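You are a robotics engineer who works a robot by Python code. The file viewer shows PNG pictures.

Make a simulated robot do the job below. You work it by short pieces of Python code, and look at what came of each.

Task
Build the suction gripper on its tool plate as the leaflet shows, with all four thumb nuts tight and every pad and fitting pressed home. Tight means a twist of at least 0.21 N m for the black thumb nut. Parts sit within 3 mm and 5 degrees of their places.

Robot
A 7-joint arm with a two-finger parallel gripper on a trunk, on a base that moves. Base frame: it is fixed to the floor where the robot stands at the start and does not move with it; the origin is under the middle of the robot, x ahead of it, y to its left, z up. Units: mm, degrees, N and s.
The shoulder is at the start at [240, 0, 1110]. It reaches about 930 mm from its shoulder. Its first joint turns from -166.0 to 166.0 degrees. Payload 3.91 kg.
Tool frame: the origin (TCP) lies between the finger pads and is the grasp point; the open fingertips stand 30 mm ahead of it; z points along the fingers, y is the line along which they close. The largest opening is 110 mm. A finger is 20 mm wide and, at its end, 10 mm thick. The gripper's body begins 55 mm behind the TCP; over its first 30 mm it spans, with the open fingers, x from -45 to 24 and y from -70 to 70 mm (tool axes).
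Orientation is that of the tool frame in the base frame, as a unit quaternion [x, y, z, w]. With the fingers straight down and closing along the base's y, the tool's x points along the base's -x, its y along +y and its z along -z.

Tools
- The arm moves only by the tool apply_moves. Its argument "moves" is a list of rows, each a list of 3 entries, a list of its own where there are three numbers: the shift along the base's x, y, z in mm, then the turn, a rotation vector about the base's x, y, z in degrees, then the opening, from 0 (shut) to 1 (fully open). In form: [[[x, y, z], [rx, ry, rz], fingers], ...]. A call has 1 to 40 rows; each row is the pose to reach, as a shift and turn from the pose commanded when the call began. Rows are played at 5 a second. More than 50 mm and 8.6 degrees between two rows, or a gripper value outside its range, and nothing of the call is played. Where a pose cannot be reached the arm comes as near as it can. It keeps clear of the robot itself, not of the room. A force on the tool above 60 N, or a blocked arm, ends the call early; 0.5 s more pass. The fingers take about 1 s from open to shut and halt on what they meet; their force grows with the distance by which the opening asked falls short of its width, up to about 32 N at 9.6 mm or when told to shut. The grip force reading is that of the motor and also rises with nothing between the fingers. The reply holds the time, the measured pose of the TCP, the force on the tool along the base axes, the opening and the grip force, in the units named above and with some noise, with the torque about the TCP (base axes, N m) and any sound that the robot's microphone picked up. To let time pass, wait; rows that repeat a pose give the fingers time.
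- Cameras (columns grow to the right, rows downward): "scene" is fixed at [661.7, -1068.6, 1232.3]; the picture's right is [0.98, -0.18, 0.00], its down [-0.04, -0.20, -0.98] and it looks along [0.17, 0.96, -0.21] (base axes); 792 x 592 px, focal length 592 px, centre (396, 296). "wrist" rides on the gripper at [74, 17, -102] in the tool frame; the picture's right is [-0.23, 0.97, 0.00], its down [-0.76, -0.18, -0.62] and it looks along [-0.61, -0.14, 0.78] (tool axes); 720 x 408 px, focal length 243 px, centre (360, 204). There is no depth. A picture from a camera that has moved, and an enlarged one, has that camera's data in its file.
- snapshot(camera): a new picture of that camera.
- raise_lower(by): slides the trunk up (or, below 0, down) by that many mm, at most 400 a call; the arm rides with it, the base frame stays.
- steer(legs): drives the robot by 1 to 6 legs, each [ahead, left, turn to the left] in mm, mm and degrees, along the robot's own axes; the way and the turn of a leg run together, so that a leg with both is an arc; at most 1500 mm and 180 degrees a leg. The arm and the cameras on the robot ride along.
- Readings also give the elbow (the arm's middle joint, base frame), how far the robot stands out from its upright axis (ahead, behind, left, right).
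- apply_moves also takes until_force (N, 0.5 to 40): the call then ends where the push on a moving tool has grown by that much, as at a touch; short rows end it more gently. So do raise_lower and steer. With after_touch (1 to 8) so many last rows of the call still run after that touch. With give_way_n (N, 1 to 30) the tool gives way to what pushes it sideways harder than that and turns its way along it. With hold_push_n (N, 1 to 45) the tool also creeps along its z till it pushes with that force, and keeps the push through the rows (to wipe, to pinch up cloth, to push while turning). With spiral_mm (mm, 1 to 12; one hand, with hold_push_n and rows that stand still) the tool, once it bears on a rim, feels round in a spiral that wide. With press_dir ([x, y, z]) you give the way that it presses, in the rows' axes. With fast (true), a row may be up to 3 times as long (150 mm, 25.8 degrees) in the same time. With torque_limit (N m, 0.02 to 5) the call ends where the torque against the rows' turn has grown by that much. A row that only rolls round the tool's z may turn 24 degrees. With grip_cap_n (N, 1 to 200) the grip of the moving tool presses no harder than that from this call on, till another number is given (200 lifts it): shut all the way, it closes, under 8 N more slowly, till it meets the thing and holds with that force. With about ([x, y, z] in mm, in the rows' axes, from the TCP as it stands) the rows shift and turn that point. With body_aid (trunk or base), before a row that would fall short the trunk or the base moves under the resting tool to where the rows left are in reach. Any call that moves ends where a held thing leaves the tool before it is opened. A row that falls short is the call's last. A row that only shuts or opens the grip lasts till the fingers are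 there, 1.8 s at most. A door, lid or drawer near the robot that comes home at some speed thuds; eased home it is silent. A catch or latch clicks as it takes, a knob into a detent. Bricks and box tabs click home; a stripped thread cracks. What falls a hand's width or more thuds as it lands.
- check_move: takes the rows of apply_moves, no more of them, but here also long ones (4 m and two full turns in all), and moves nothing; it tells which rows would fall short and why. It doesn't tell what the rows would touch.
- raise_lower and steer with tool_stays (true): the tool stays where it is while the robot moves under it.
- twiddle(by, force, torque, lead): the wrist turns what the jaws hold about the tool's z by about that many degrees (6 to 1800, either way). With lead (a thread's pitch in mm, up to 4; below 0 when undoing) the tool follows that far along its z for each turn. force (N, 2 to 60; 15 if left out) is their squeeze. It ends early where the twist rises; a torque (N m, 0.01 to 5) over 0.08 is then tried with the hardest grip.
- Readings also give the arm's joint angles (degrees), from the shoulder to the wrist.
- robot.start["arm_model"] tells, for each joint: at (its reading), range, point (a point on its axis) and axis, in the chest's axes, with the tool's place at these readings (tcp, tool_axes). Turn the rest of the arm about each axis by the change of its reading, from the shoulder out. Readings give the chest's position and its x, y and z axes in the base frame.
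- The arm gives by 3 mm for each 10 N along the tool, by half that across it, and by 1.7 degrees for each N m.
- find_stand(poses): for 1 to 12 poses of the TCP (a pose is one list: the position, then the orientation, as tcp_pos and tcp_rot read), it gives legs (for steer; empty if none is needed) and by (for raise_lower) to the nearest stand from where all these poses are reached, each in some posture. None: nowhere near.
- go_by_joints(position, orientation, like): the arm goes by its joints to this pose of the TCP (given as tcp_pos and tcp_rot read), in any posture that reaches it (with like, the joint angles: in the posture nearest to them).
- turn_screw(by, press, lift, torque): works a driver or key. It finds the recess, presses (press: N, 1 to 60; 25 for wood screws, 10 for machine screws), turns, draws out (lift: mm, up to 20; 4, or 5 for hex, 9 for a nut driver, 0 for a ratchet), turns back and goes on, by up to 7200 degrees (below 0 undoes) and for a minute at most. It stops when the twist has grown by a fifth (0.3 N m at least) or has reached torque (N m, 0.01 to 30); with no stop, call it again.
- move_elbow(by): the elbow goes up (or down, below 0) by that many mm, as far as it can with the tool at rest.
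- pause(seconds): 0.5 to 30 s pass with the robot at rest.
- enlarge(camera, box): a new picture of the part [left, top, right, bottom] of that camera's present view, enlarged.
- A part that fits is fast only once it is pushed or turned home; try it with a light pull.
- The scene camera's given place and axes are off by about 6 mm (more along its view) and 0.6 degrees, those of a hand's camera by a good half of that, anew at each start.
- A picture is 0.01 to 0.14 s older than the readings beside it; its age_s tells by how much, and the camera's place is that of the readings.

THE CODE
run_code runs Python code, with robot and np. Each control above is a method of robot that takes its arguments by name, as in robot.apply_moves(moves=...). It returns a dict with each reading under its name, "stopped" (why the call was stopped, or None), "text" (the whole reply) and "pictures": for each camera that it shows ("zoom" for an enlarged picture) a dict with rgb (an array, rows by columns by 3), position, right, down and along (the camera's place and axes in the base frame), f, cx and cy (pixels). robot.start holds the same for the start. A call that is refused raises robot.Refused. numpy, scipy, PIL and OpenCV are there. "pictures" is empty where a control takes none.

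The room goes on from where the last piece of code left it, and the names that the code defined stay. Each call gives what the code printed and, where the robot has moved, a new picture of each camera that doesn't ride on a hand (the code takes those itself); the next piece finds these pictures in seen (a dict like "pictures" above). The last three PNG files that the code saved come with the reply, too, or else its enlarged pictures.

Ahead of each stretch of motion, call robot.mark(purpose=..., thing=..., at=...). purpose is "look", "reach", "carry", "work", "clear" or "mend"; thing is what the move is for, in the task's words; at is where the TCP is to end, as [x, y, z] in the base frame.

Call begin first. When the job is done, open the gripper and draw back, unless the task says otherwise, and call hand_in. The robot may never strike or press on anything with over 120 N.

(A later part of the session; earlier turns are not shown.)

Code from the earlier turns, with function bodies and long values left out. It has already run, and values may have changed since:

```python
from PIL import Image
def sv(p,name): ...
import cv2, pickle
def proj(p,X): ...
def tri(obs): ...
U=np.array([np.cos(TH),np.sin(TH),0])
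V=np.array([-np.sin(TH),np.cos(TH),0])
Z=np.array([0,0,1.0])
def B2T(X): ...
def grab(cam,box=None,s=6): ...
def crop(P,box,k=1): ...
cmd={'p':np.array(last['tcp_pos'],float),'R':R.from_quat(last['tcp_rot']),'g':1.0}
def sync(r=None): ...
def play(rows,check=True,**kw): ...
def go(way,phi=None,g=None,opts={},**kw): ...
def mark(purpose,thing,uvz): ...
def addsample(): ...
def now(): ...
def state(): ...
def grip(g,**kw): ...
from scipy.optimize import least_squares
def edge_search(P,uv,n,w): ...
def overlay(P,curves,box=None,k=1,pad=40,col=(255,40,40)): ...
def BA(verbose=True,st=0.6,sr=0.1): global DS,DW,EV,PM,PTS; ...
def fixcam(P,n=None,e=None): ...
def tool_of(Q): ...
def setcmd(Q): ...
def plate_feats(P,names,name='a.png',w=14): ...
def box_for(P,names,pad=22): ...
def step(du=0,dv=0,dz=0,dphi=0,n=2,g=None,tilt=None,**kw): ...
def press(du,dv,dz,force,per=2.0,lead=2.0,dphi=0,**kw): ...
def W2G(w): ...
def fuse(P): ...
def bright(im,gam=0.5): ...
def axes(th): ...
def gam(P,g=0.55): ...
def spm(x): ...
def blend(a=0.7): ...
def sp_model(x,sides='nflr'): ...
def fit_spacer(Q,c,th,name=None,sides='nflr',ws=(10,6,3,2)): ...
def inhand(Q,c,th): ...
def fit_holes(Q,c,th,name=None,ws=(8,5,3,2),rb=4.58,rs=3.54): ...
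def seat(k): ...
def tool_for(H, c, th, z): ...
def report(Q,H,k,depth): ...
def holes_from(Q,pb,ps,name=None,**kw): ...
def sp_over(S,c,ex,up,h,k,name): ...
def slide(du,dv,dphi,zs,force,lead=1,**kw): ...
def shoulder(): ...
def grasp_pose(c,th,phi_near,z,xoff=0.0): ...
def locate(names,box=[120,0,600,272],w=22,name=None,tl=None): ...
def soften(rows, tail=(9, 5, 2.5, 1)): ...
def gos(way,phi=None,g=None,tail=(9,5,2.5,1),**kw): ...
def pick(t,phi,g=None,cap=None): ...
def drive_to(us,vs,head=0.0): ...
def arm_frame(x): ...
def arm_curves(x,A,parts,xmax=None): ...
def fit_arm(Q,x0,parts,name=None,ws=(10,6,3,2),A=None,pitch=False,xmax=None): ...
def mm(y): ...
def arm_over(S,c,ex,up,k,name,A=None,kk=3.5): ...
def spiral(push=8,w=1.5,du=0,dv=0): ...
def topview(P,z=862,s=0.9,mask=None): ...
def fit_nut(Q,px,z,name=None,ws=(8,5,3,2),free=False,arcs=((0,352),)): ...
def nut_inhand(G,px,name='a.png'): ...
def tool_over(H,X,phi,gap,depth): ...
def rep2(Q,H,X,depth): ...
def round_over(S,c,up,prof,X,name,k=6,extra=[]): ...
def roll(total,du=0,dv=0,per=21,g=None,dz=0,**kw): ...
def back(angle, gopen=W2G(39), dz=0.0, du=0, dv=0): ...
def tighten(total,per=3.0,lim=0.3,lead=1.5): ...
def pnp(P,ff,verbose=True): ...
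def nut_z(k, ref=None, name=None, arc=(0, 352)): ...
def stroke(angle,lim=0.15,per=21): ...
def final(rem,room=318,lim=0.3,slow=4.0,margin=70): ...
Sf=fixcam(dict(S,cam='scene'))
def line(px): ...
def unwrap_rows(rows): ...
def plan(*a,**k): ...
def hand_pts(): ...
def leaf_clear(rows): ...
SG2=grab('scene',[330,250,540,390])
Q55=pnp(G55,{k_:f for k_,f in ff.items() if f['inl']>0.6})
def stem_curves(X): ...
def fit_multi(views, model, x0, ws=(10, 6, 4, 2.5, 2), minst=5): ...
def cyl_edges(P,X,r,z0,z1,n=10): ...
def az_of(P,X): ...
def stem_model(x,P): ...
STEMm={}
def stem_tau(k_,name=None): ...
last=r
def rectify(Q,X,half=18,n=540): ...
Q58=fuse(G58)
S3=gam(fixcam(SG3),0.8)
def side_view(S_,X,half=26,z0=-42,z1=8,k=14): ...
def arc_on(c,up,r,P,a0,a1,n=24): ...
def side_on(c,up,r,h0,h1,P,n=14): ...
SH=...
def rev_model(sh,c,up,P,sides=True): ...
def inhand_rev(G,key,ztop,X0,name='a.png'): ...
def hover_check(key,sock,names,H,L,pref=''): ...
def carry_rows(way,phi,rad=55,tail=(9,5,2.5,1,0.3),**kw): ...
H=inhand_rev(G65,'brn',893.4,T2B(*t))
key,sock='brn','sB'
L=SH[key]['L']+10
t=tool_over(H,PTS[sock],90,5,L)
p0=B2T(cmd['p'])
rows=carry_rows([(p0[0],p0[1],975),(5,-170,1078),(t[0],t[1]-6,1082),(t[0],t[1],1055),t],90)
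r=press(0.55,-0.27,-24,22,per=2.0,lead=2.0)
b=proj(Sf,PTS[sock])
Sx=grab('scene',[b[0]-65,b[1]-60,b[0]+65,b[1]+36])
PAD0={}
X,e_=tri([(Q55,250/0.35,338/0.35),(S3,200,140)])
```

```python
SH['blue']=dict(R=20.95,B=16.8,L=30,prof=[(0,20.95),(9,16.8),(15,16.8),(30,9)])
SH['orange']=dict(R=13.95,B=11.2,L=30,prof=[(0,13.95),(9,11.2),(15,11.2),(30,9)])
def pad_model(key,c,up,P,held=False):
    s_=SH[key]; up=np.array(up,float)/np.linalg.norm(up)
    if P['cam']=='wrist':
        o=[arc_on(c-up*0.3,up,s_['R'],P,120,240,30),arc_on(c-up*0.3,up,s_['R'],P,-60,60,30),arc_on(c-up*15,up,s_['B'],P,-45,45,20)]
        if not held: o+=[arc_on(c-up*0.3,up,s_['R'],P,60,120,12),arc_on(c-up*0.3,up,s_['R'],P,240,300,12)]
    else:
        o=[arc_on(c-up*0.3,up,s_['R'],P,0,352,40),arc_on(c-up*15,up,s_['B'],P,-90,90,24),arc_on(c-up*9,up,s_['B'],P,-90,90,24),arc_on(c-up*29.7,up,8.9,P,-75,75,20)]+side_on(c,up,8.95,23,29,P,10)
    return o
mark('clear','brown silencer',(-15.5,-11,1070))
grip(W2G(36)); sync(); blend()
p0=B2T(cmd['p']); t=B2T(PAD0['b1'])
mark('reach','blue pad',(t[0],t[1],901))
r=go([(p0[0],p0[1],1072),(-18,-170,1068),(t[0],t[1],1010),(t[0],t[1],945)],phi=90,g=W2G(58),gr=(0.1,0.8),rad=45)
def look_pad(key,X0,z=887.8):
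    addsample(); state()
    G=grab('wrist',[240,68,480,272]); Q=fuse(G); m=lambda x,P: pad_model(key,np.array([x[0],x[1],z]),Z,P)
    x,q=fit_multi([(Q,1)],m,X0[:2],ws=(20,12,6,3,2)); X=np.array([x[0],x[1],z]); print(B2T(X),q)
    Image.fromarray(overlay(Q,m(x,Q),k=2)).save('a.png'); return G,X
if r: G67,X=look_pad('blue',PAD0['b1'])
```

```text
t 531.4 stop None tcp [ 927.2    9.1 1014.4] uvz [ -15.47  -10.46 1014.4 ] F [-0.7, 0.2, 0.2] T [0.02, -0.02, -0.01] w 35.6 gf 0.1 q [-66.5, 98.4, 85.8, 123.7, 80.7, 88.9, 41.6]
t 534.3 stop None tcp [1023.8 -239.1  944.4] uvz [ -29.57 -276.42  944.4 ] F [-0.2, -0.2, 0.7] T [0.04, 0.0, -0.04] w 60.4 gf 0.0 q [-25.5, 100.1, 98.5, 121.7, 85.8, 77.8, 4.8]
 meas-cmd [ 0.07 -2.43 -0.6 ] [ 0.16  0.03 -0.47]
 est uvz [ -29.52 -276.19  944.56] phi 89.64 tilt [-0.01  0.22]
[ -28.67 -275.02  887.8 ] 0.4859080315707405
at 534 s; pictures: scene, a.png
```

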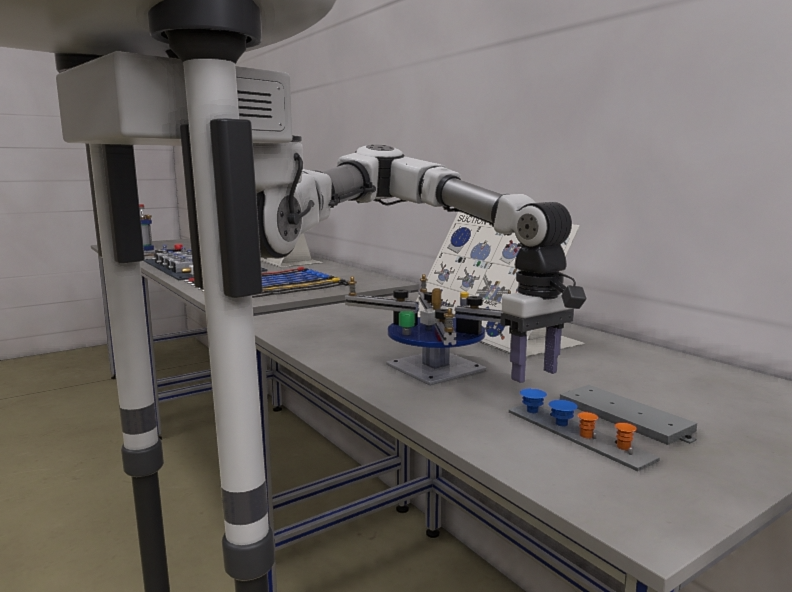

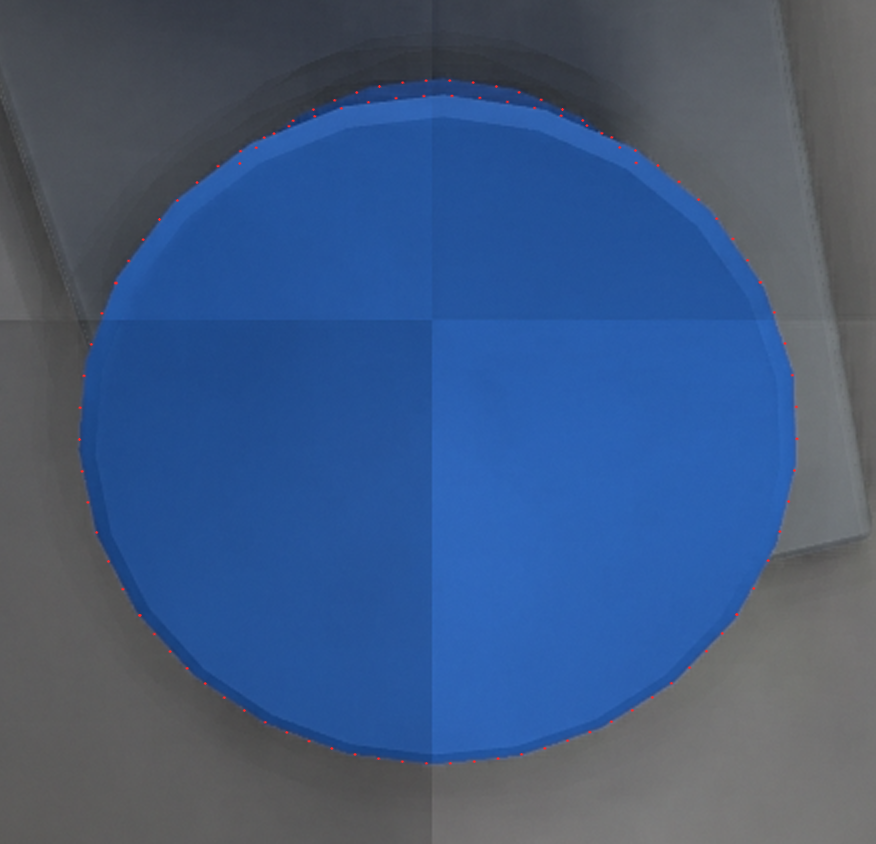

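```python
t=B2T(X); t[2]=899.0
G68=pick(t,90); sv(crop(G68,[0,0,1440,1224],0.6),'b.png')
b=proj(Sf,X); Sx=grab('scene',[b[0]-65,b[1]-56,b[0]+65,b[1]+40]); sv(gam(Sx,0.7),'c.png')
def inhand_pad(G,key,X0,z=887.8):
    Q=fuse(G); p,Rt=tool_of(Q); m=lambda x,P: pad_model(key,np.array([x[0],x[1],z]),Z,P,True)
    x,q=fit_multi([(Q,1)],m,X0[:2],ws=(20,12,6,3,2)); X=np.array([x[0],x[1],z]); h=Rt.inv().apply(X-p); print('in hand',h,q)
    Image.fromarray(overlay(Q,m(x,Q),k=1.5)).save('a.png')
    return dict(c=h,ex=np.array([-1.,0,0]),up=np.array([0,0,-1.]))
H=inhand_pad(G68,'blue',X)
```

```text
4 rows
t 535.5 stop None tcp [1024.  -236.2  898.8] uvz [ -28.2  -273.86  898.8 ] F [0.1, 0.1, 0.7] T [-0.01, -0.02, 0.0] w 57.5 gf 0.1 q [-24.6, 96.6, 104.0, 120.6, 91.0, 74.5, 4.1]
 meas-cmd [-0.05  1.25 -0.2 ] [-0.29  0.19  0.04]
t 536.7 stop None tcp [1023.9 -236.1  898.7] uvz [ -28.25 -273.73  898.7 ] F [-0.2, -0.5, -0.4] T [0.02, 0.04, -0.05] w 40.3 gf 31.7 q [-24.6, 96.6, 104.0, 120.6, 91.0, 74.5, 4.1]
 est uvz [ -27.2  -274.59  899.45] phi 90.00 tilt [-0.26 -0.11]
in hand [-0.39 -0.21 11.27] 0.9480262902151948
at 537 s; pictures: scene, b.png, c.png, a.png
```

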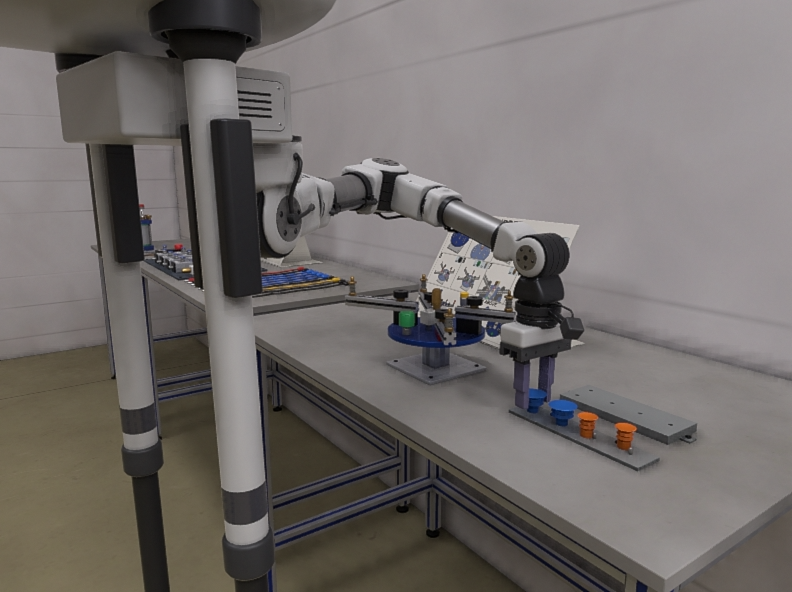

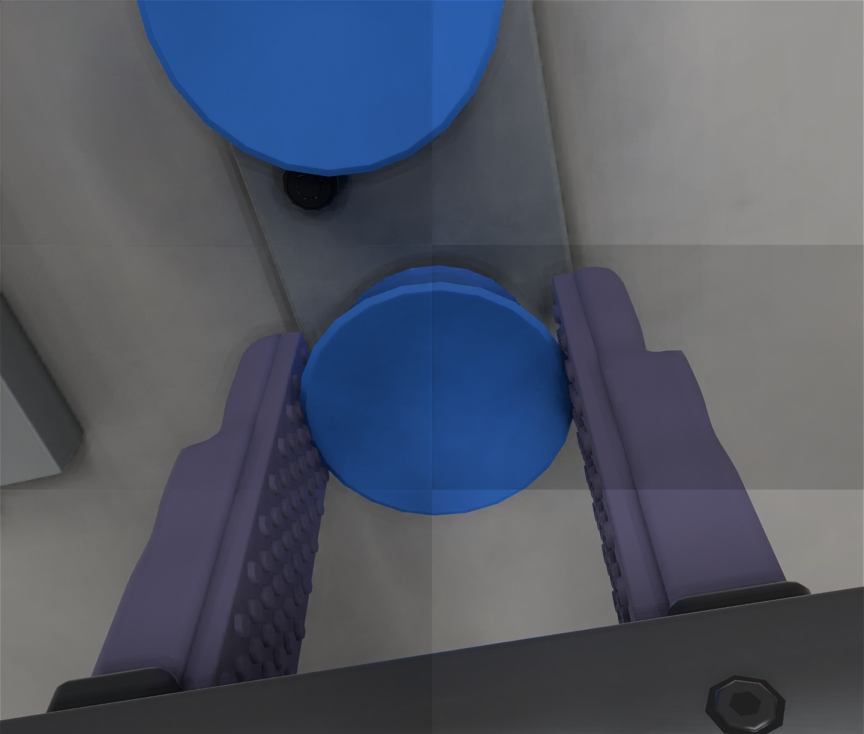

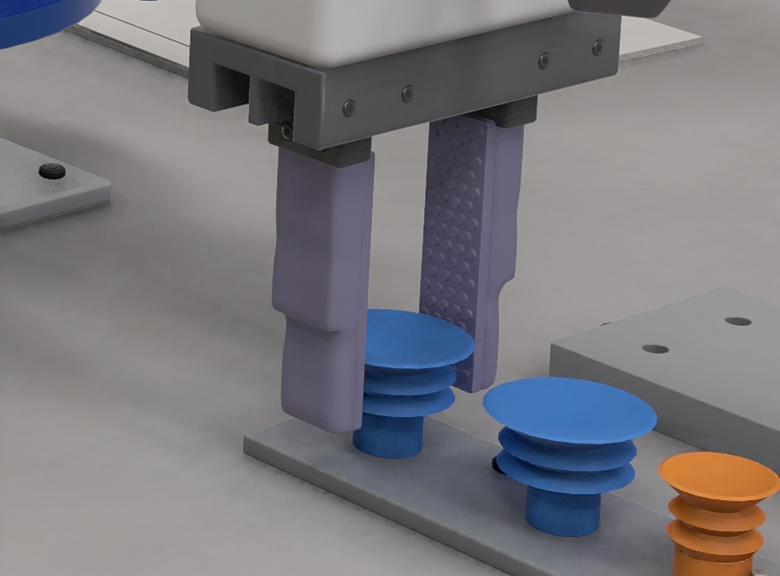

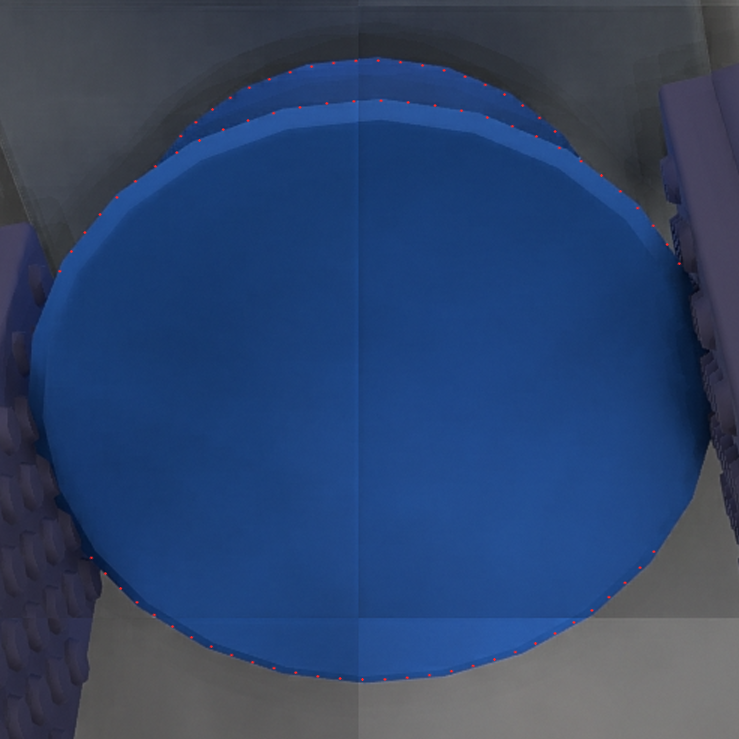

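```python
key,k='blue','FL'; TIP=STEMm[k]+Z*10.0
t=tool_over(H,TIP,90,7,30); print(t); p0=B2T(cmd['p'])
mark('carry','blue pad',(t[0],t[1],t[2]-17))
rows=carry_rows([(p0[0],p0[1],1000),(-15,-170,1082),(t[0]-4,t[1]-8,1092),(t[0],t[1],1075),t],90,tail=(9,5,2.5,1,0.3))
r=play(rows)
def pad_views(k):
    addsample(); G=grab('wrist',[240,0,480,272]); b=proj(Sf,STEMm[k]); Sx=grab('scene',[b[0]-65,b[1]-56,b[0]+65,b[1]+40])
    sv(crop(G,[0,0,1440,1632],0.55),'b.png'); sv(gam(Sx,0.7),'c.png'); return G,Sx
if r: G69,S69=pad_views(k)
```

```text
[  74.54  149.38 1052.81]
22 [[-29, -275, 903], [-29, -275, 912], [-29, -275, 949], [-28, -267, 989], [-25, -245, 1022], [-21, -214, 1048], [-15, -180, 1069], [-7, -143, 1081], [3, -104, 1084], [14, -65, 1085], [24, -27, 1087], [35, 12, 1088], [46, 51, 1089], [56, 90, 1090], [67, 129, 1089], [71, 139, 1071], [73, 145, 1061], [74, 147, 1057], [74, 148, 1055], [74, 149, 1054], [74, 149, 1053], [75, 149, 1053]]
t 541.3 stop None tcp [ 943.9  192.4 1053.5] uvz [  75.18  149.73 1053.5 ] F [-0.2, 0.1, -0.6] T [-0.02, -0.02, -0.04] w 40.3 gf 32.0 q [-65.3, 98.8, 84.8, 92.3, 80.7, 94.7, 71.5]
 meas-cmd [0.44 0.58 0.69] [-0.25  0.03  0.04]
at 541 s; pictures: scene, b.png, c.png
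```

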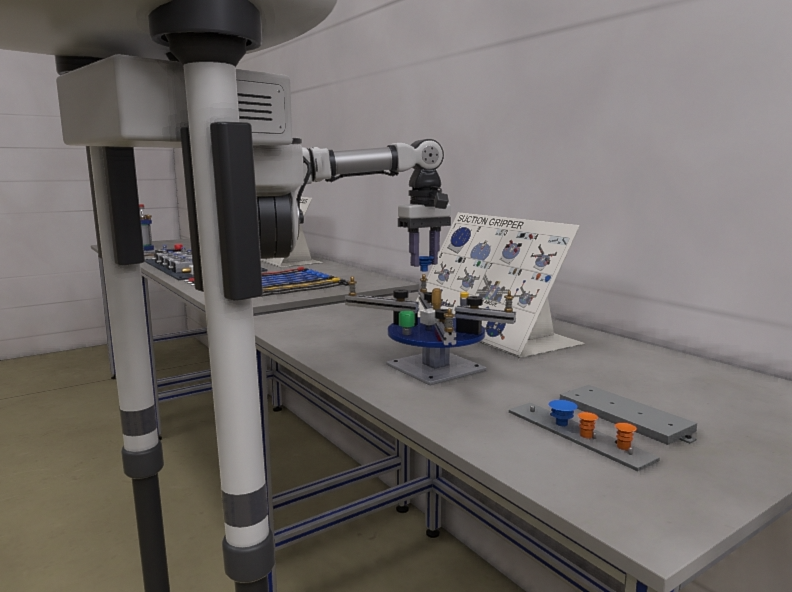

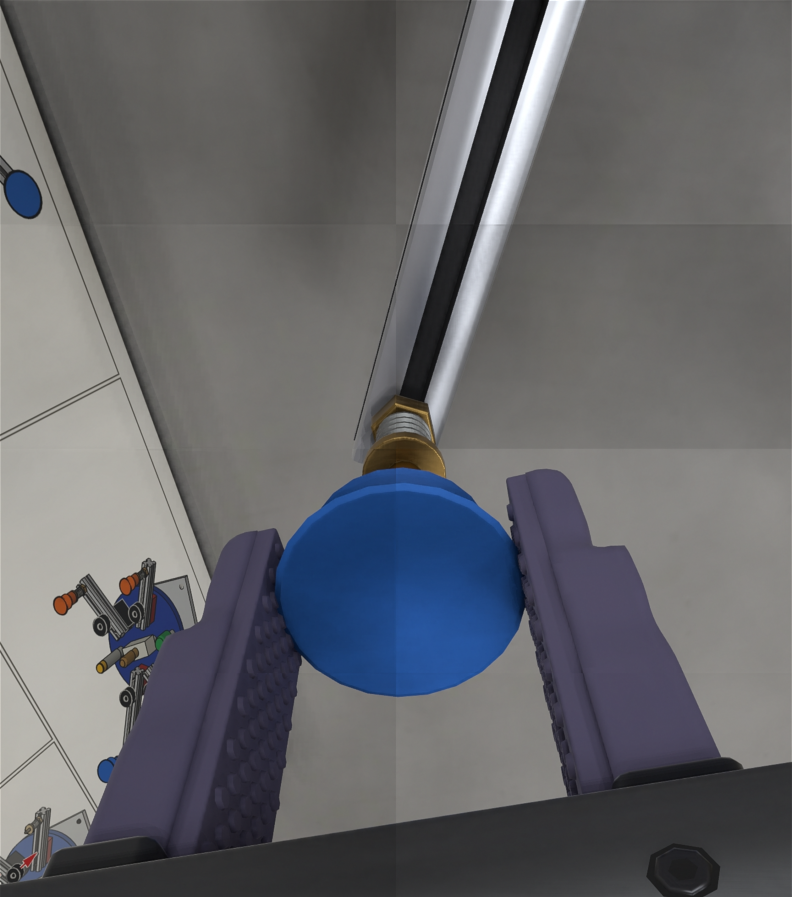

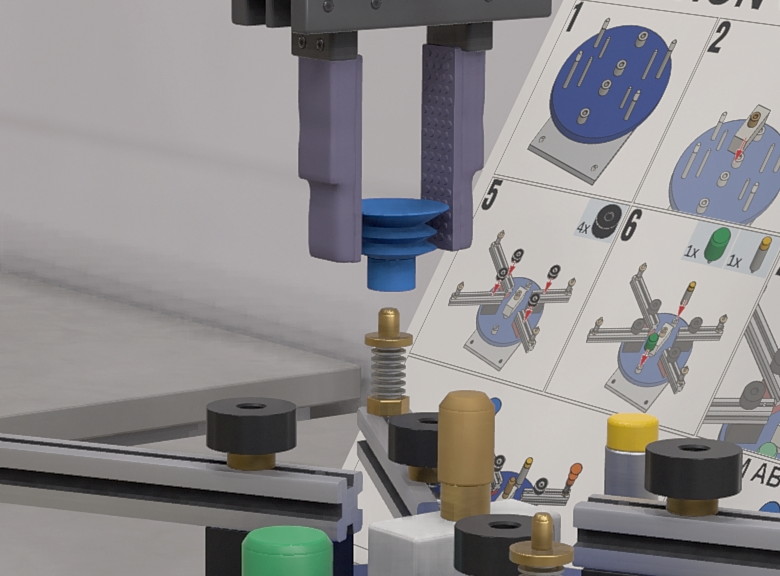

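```python
def joint_pad(G,Sx,key,k,H,name='a.png',sig=0.5):
    Q0=fuse(G); S_=gam(fixcam(Sx),0.8); p,Rt=tool_of(Q0); c0=p+Rt.apply(H['c']); X0=STEMm[k]; rs=3.9 if k[1]=='L' else 2.95
    def curves(x,P):
        c=c0+x[:3]; up=Z+U*x[3]/57.3+V*x[4]/57.3; X=X0+x[5:8]; s_=SH[key]
        if P['cam']=='wrist':
            o=pad_model(key,c,up,P,True)+[arc_on(X-Z*0.3,Z,8.95,P,-75,75,30),arc_on(X-Z*2.9,Z,8.95,P,-60,60,24)]
            return [c_-x[8:11] for c_ in o]
        un=up/np.linalg.norm(up)
        return [arc_on(c-un*0.3,un,s_['R'],P,-25,205,30),arc_on(c-un*15,un,s_['B'],P,-25,90,16),arc_on(c-un*29.7,un,8.9,P,-75,75,20)]+side_on(c,un,8.95,22,29,P,14)+stem_model(X,P)[:4]+cyl_edges(P,X,rs,1,7.5)
    x=np.zeros(11); views=[(Q0,1),(S_,0.35)]
    for w in (16,10,6,4,2.5,2):
        D_=[]
        for P,ks in views:
            cur=[proj(P,c) for c in curves(x,P)]; N=[]
            for c in cur:
                t_=np.gradient(c,axis=0); t_/=np.linalg.norm(t_,axis=1)[:,None]; N.append(np.stack([t_[:,1],-t_[:,0]],1))
            uv=np.vstack(cur); N=np.vstack(N); off,st=edge_search(P,uv,N,max(2,w*ks)); D_.append((P,N,uv+off[:,None]*N,(st>5)*np.minimum(1,st/25)**0.5*(0.5 if P['cam']=='wrist' else 1)))
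        def res(y): return np.concatenate([((np.vstack([proj(P,c) for c in curves(y,P)])-tg)*N).sum(1)*wt for P,N,tg,wt in D_]+[y[3:5]/1.0,y[5:8]/sig*0.7,y[8:11]/0.8*0.7,(y[:3]-y[8:11])/0.7*0.7])
        s=least_squares(res,x,loss='cauchy',f_scale=max(0.5,w/6)); x=s.x
    c=c0+x[:3]; up=Z+U*x[3]/57.3+V*x[4]/57.3; up/=np.linalg.norm(up); X=X0+x[5:8]; cb=c-up*30; e=B2T(X)-B2T(cb)
    print('pad tilt',x[3:5].round(2),'stem',B2T(X),'cam',x[8:11].round(2),'| need du,dv',e[:2],'gap to tip %.1f'%(-e[2]-10),'| med',np.median(np.abs(s.fun)).round(2),'tool',B2T(p+x[8:11]))
    a_=overlay(Q0,curves(x,Q0),k=1.4,pad=20); b_=overlay(S_,curves(x,S_),k=4.5,pad=12); h=max(a_.shape[0],b_.shape[0])
    Image.fromarray(np.hstack([np.pad(i_,((0,h-i_.shape[0]),(0,0),(0,0))) for i_ in (a_,b_)])).save(name)
    cmd['p'],cmd['R']=p+x[8:11],Rt
    return e,X
e,Xs=joint_pad(G69,S69,key,k,H)
```

```text
pad tilt [-0.25  0.3 ] stem [ 74.65 149.58 994.54] cam [-0.06  0.19 -0.6 ] | need du,dv [-0.96  0.04] gap to tip 7.5 | med 0.26 tool [  75.4   149.69 1052.6 ]
at 541 s; pictures: a.png
```

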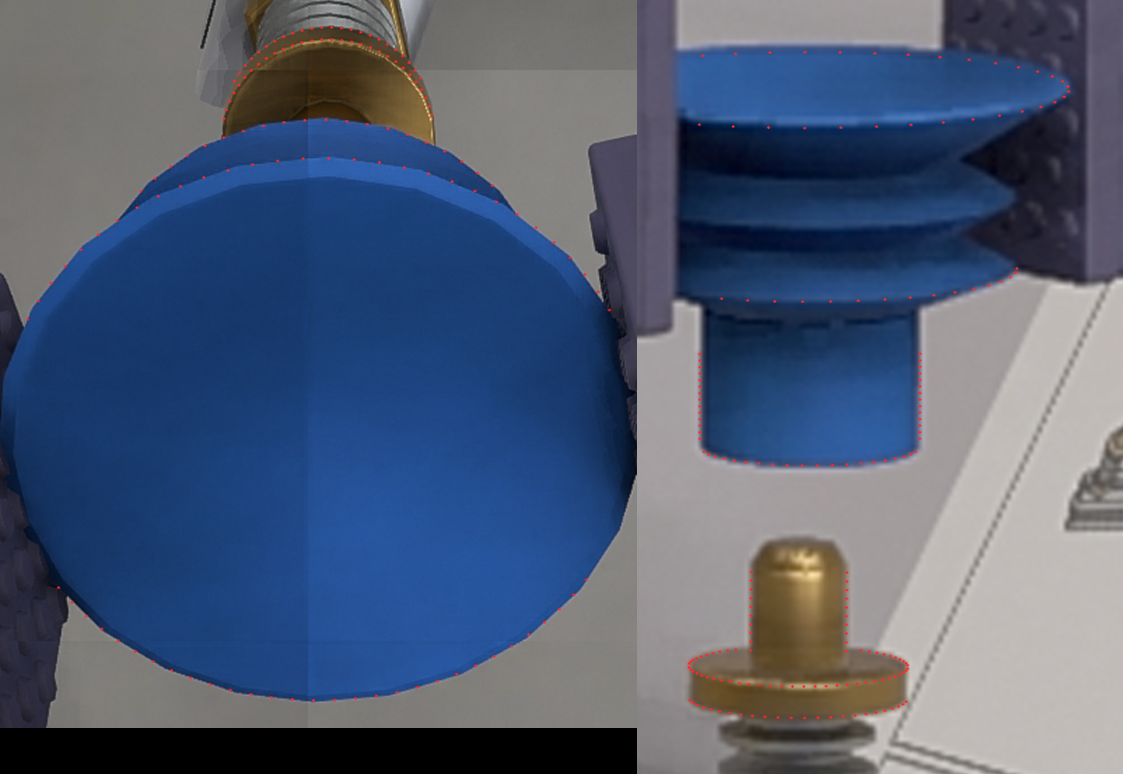

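```python
mark('work','blue pad',(74.6,149.4,1035))
r=press(-0.85,0.04,-28,16,per=2.0,lead=3.0); print(r.get('heard')); state()
b=proj(Sf,STEMm[k]); Sx=grab('scene',[b[0]-65,b[1]-56,b[0]+65,b[1]+40])
round_over(gam(Sx,0.7),STEMm[k]+Z*30,Z,SH[key]['prof']+[(33,9),(59,8)],STEMm[k],'c.png',k=5)
```

```text
t 544.8 stop stopped in row 14: the force on the tool changed by as much as was asked; the commanded pose now lies on the row's line, as far along as the tool got tcp [ 941.7  191.5 1036.1] uvz [  72.8   149.81 1036.1 ] F [0.2, -3.8, 3.6] T [-0.04, 0.03, 0.06] w 40.3 gf 32.2 q [-65.5, 97.6, 86.2, 93.0, 81.9, 93.5, 71.4]

heard snap

snap
 est uvz [  72.94  150.57 1035.5 ] phi 90.08 tilt [-0.19 -0.25]
at 545 s; pictures: scene, c.png
```

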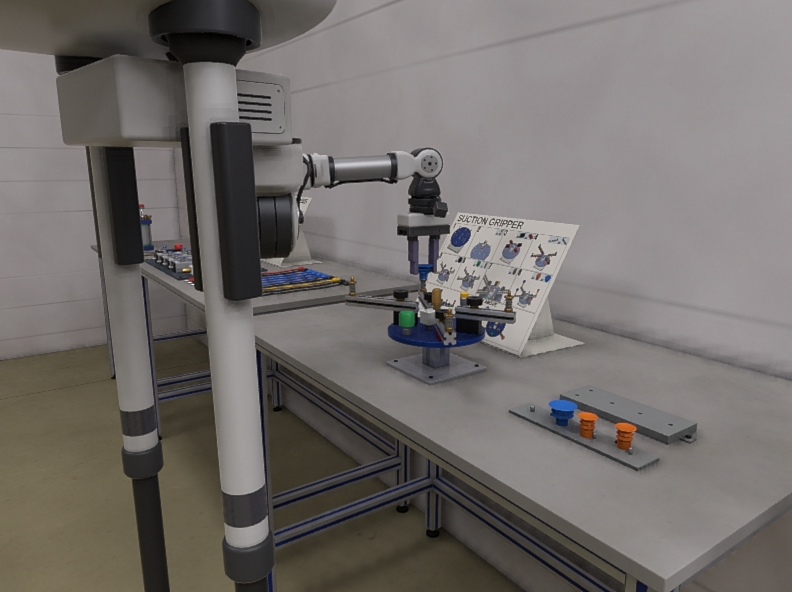

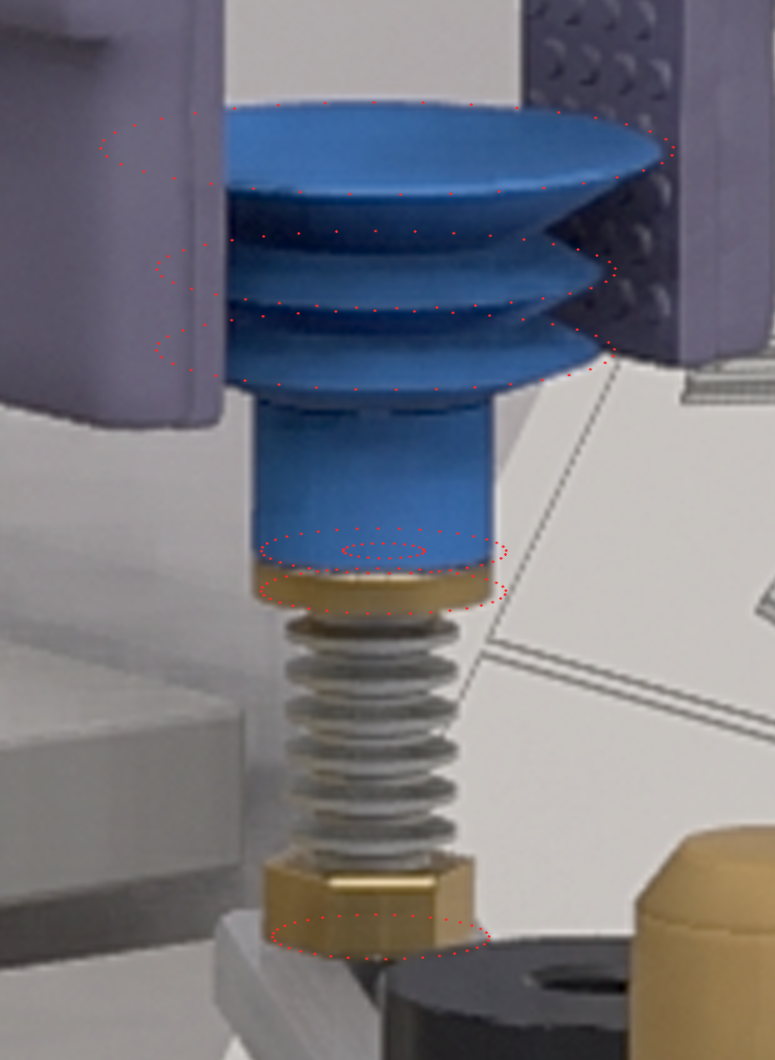

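```python
mark('clear','blue pad',(74,150,1080))
grip(W2G(58)); sync(); blend()
p0=B2T(cmd['p']); t=B2T(PAD0['b2'])
mark('reach','blue pad',(t[0],t[1],899))
r=go([(p0[0],p0[1],1092),(-15,-170,1072),(t[0],t[1],1005),(t[0],t[1],945)],phi=90,rad=40)
if r:
    G70,X=look_pad('blue',PAD0['b2'])
    Xf=stem_tau('FL'); b=proj(Sf,STEMm['FL']); Sx=grab('scene',[b[0]-65,b[1]-56,b[0]+65,b[1]+40])
    round_over(gam(Sx,0.7),Xf+Z*30,Z,SH[key]['prof']+[(33,9)],Xf,'c.png',k=5); nut_z('FL')
```

```text
t 545.9 stop None tcp [ 942.   194.1 1035.7] uvz [  74.14  152.06 1035.7 ] F [0.3, 0.4, 0.0] T [-0.01, 0.0, 0.01] w 58.3 gf 0.1 q [-65.6, 97.6, 86.2, 92.9, 81.9, 93.5, 71.4]
t 549.5 stop None tcp [1048.5 -292.6  943.8] uvz [ -29.08 -335.35  943.8 ] F [0.0, -0.2, -1.1] T [0.04, 0.0, 0.01] w 58.3 gf 0.0 q [-15.6, 100.9, 99.3, 116.2, 84.3, 76.9, 0.3]
 meas-cmd [ 0.23 -2.07 -1.2 ] [ 0.03 -0.16 -0.06]
 est uvz [ -29.08 -336.06  943.55] phi 89.97 tilt [ 0.17 -0.07]
[ -27.78 -332.26  887.8 ] 0.3728987847807087
FL tangential offset now 1.07 dz 0.36 0.42
FL nut top over stud top 9.75
at 549 s; pictures: scene, a.png, c.png
```

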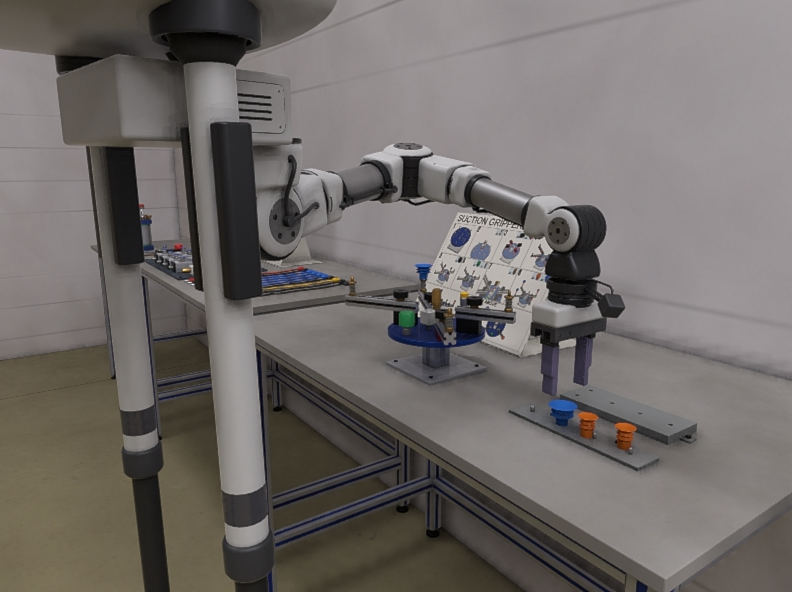

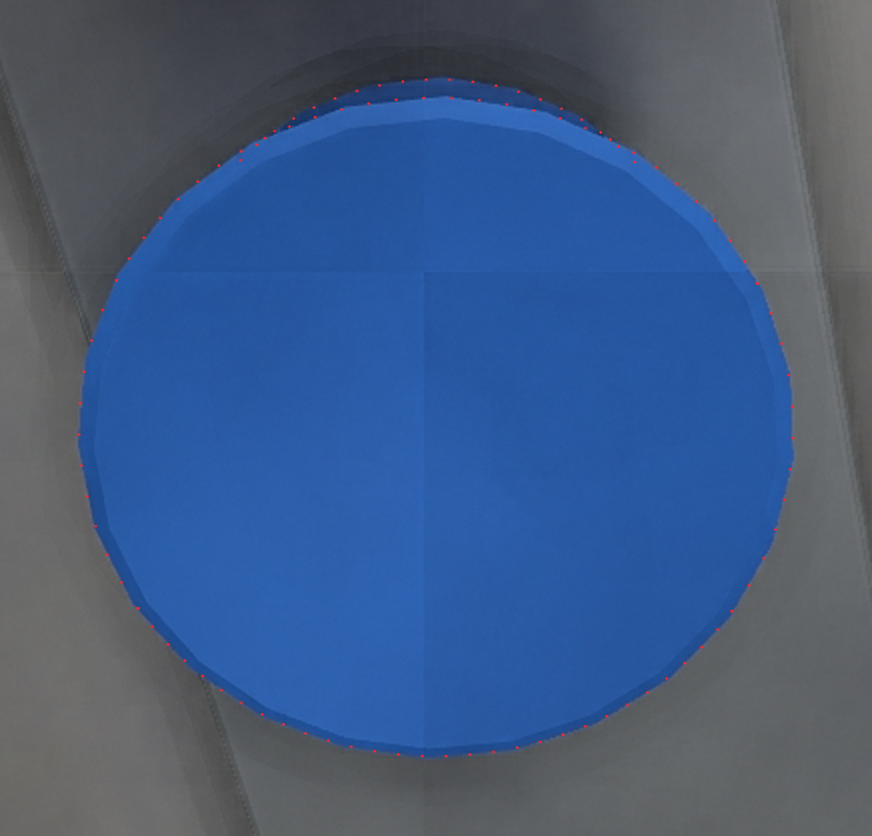

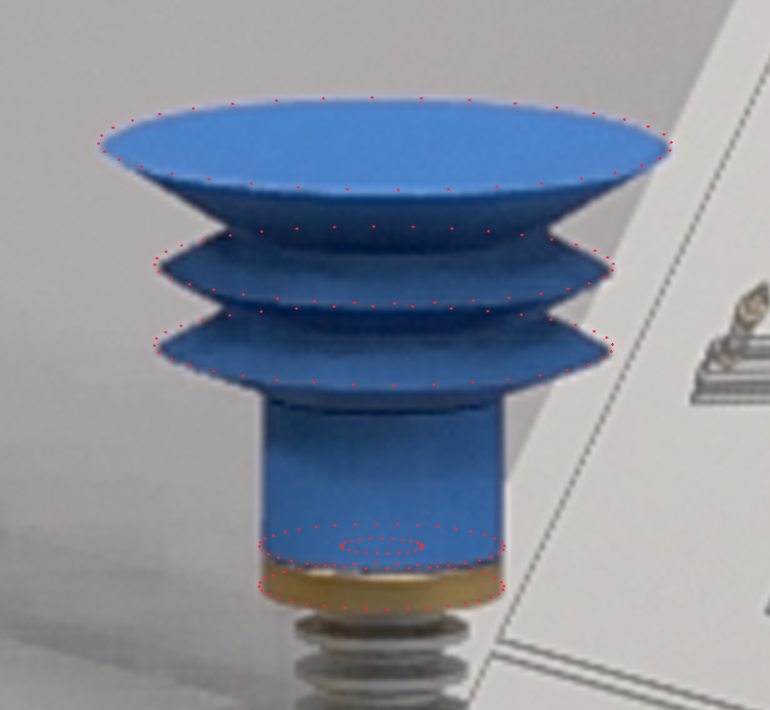

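```python
SG4=grab('scene',[330,250,540,390])
def vshift(A,B,box):
    x0,y0,x1,y1=box; a=cv2.GaussianBlur(A['rgb'][y0-6:y1+6,x0:x1].astype(np.float32).mean(2),(0,0),0.8); b_=cv2.GaussianBlur(B['rgb'][y0-6:y1+6,x0:x1].astype(np.float32).mean(2),(0,0),0.8)
    best=[]
    for s_ in np.arange(-3,3.01,0.02):
        w=cv2.warpAffine(b_,np.array([[1,0,0],[0,1,s_]],np.float32),b_.shape[::-1],flags=cv2.INTER_CUBIC); best.append((np.corrcoef(np.diff(a[6:-6],axis=0).ravel(),np.diff(w[6:-6],axis=0).ravel())[0,1],s_))
    return np.round(max(best),3)
for nm,box in (('FL nut',(572,246,612,312)),('NL nut',(390,232,462,300)),('FR nut',(826,272,910,345)),('NR nut',(636,348,690,420)),('white block',(548,355,615,450))):
    print(nm,vshift(SG2,SG4,box),'px up (3 px/mm)')
Image.fromarray(np.hstack([bright(SG2['rgb'][220:340,540:680],0.6),bright(SG4['rgb'][220:340,540:680],0.6)])).resize((1400,600),Image.LANCZOS).save('c.png')
t=B2T(X); t[2]=899.0
G71=pick(t,90); sv(crop(G71,[0,0,1440,1224],0.6),'b.png'); H=inhand_pad(G71,'blue',X)
```

```text
FL nut [ 0.89 -0.02] px up (3 px/mm)
NL nut [1. 0.] px up (3 px/mm)
FR nut [0.98 0.  ] px up (3 px/mm)
NR nut [0.97 0.04] px up (3 px/mm)
white block [0.86 0.04] px up (3 px/mm)
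4 rows
t 550.6 stop None tcp [1048.  -288.   897.4] uvz [ -27.64 -330.95  897.4 ] F [0.2, 0.9, -0.4] T [0.01, 0.04, 0.01] w 58.3 gf 0.0 q [-15.1, 97.6, 104.4, 115.5, 89.4, 73.6, -0.1]
 meas-cmd [-0.42  1.25 -1.6 ] [ 0.03 -0.16 -0.06]
t 552.0 stop None tcp [1047.9 -288.2  897.9] uvz [ -27.81 -331.09  897.9 ] F [0.5, -0.7, 0.7] T [-0.01, -0.02, 0.0] w 40.0 gf 31.7 q [-15.1, 97.7, 104.3, 115.5, 89.4, 73.7, -0.1]
 est uvz [ -27.24 -332.29  898.11] phi 90.13 tilt [ 0.27 -0.04]
in hand [ 0.73 -0.05 10.21] 0.5052152465506305
at 552 s; pictures: scene, c.png, b.png, a.png
```

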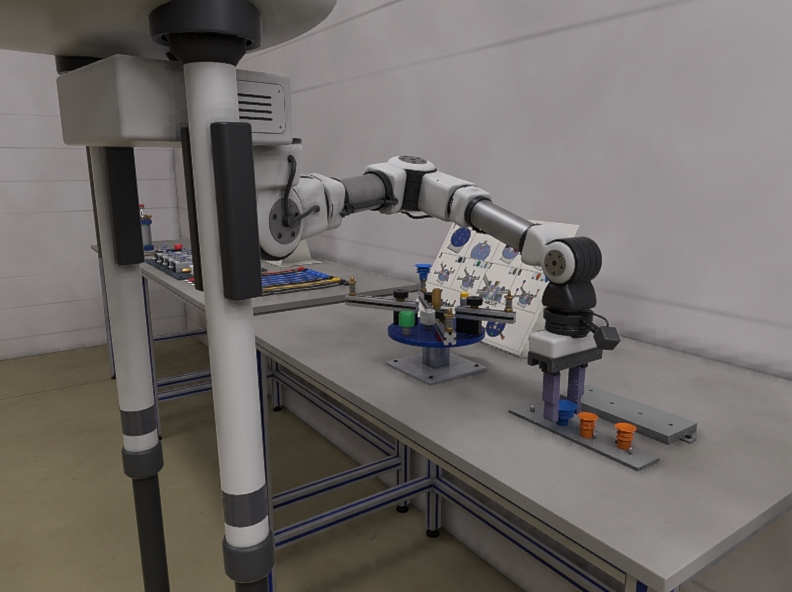

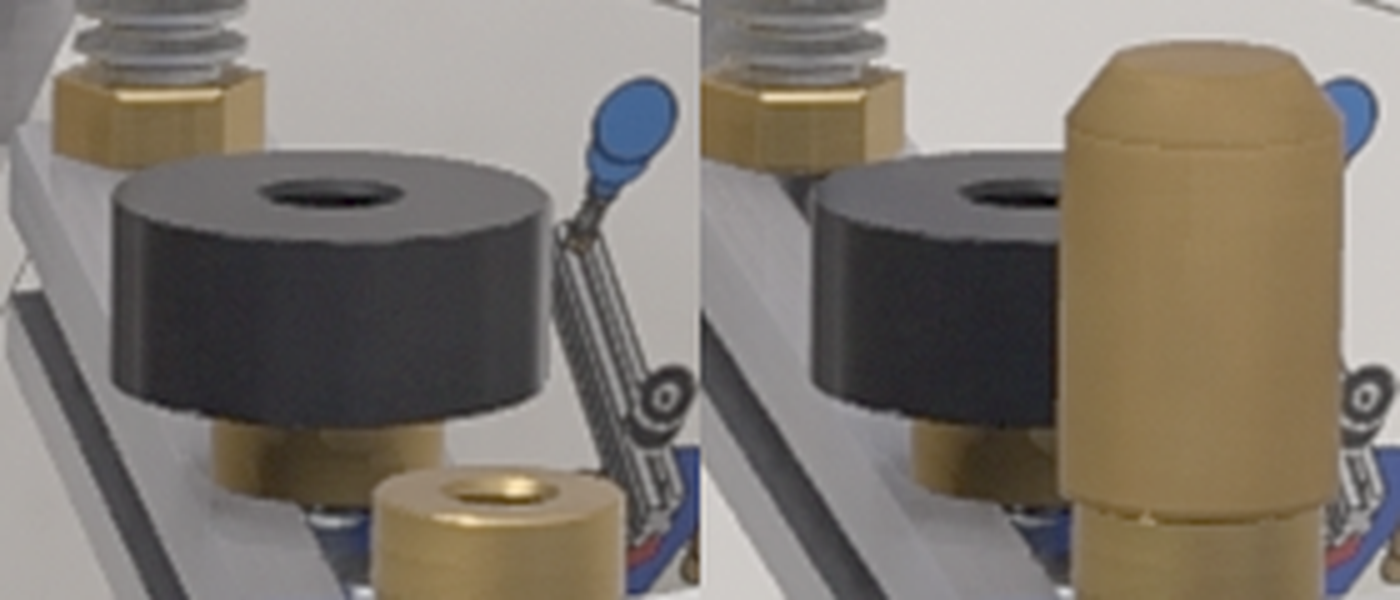

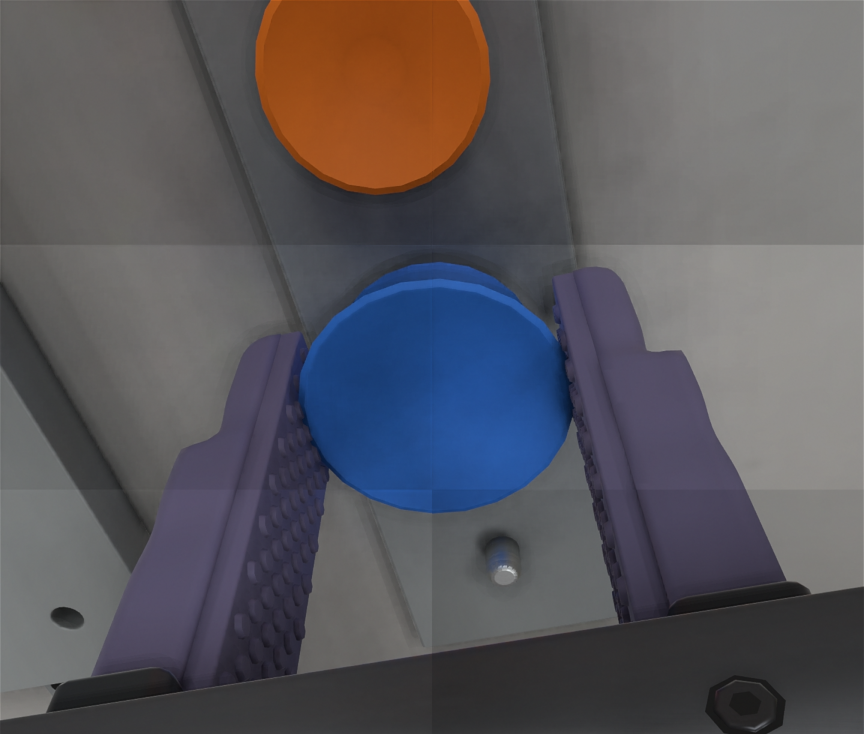

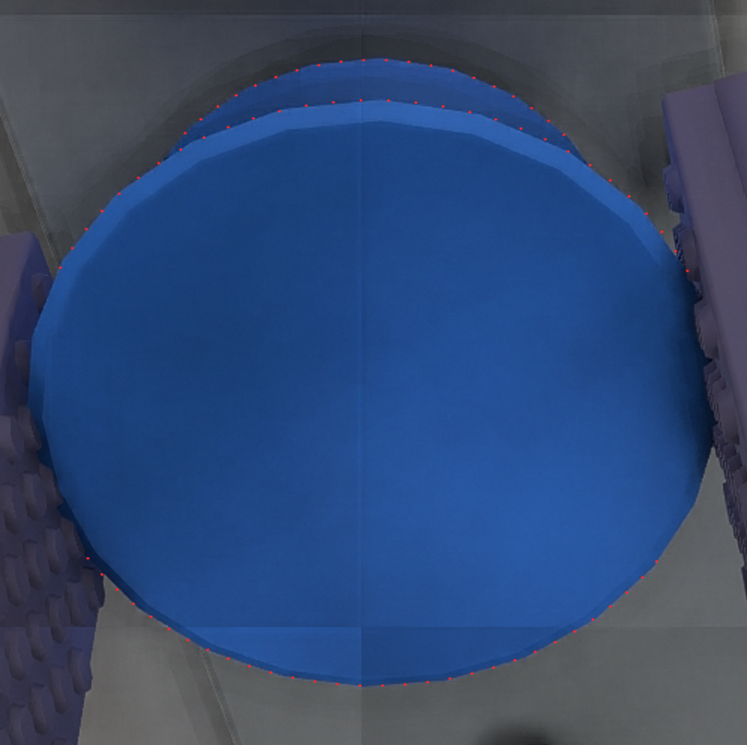

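```python
key,k='blue','NL'; TIP=STEMm[k]+Z*10.0
t=tool_over(H,TIP,90,7,30); print(t); p0=B2T(cmd['p'])
mark('carry','blue pad',(t[0],t[1],t[2]-17))
rows=carry_rows([(p0[0],p0[1],1000),(-25,-190,1085),(-60,10,1100),(t[0],t[1],1108),t],90,rad=40)
r=play(rows)
if r:
    G72,S72=pad_views(k); e,Xs=joint_pad(G72,S72,key,k,H,sig=0.8); print(B2T(last['elbow']))
```

```text
[-107.98  149.32 1065.84]
23 [[-28, -332, 903], [-28, -332, 913], [-28, -332, 951], [-28, -326, 991], [-27, -298, 1020], [-26, -263, 1042], [-26, -227, 1063], [-27, -190, 1080], [-32, -150, 1088], [-39, -110, 1091], [-46, -69, 1094], [-53, -29, 1097], [-62, 11, 1100], [-74, 51, 1102], [-87, 90, 1105], [-101, 129, 1105], [-104, 139, 1085], [-107, 145, 1074], [-107, 147, 1070], [-108, 148, 1068], [-108, 149, 1067], [-108, 149, 1066], [-108, 149, 1066]]
t 556.8 stop None tcp [ 777.9  118.1 1065.8] uvz [-106.69  150.32 1065.8 ] F [-0.4, 0.3, -0.4] T [-0.01, 0.04, -0.01] w 40.0 gf 31.5 q [-94.5, 100.4, 77.9, 123.7, 75.0, 94.0, 68.6]
 meas-cmd [ 0.75  1.44 -0.04] [ 0.35 -0.09 -0.06]
pad tilt [ 0.1  -0.16] stem [-107.94  147.84 1008.72] cam [ 0.45 -0.05 -0.71] | need du,dv [-0.44 -1.51] gap to tip 6.4 | med 0.31 tool [-107.54  149.85 1065.38]
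[-454.59  249.04 1234.  ]
at 557 s; pictures: scene, b.png, c.png, a.png
```

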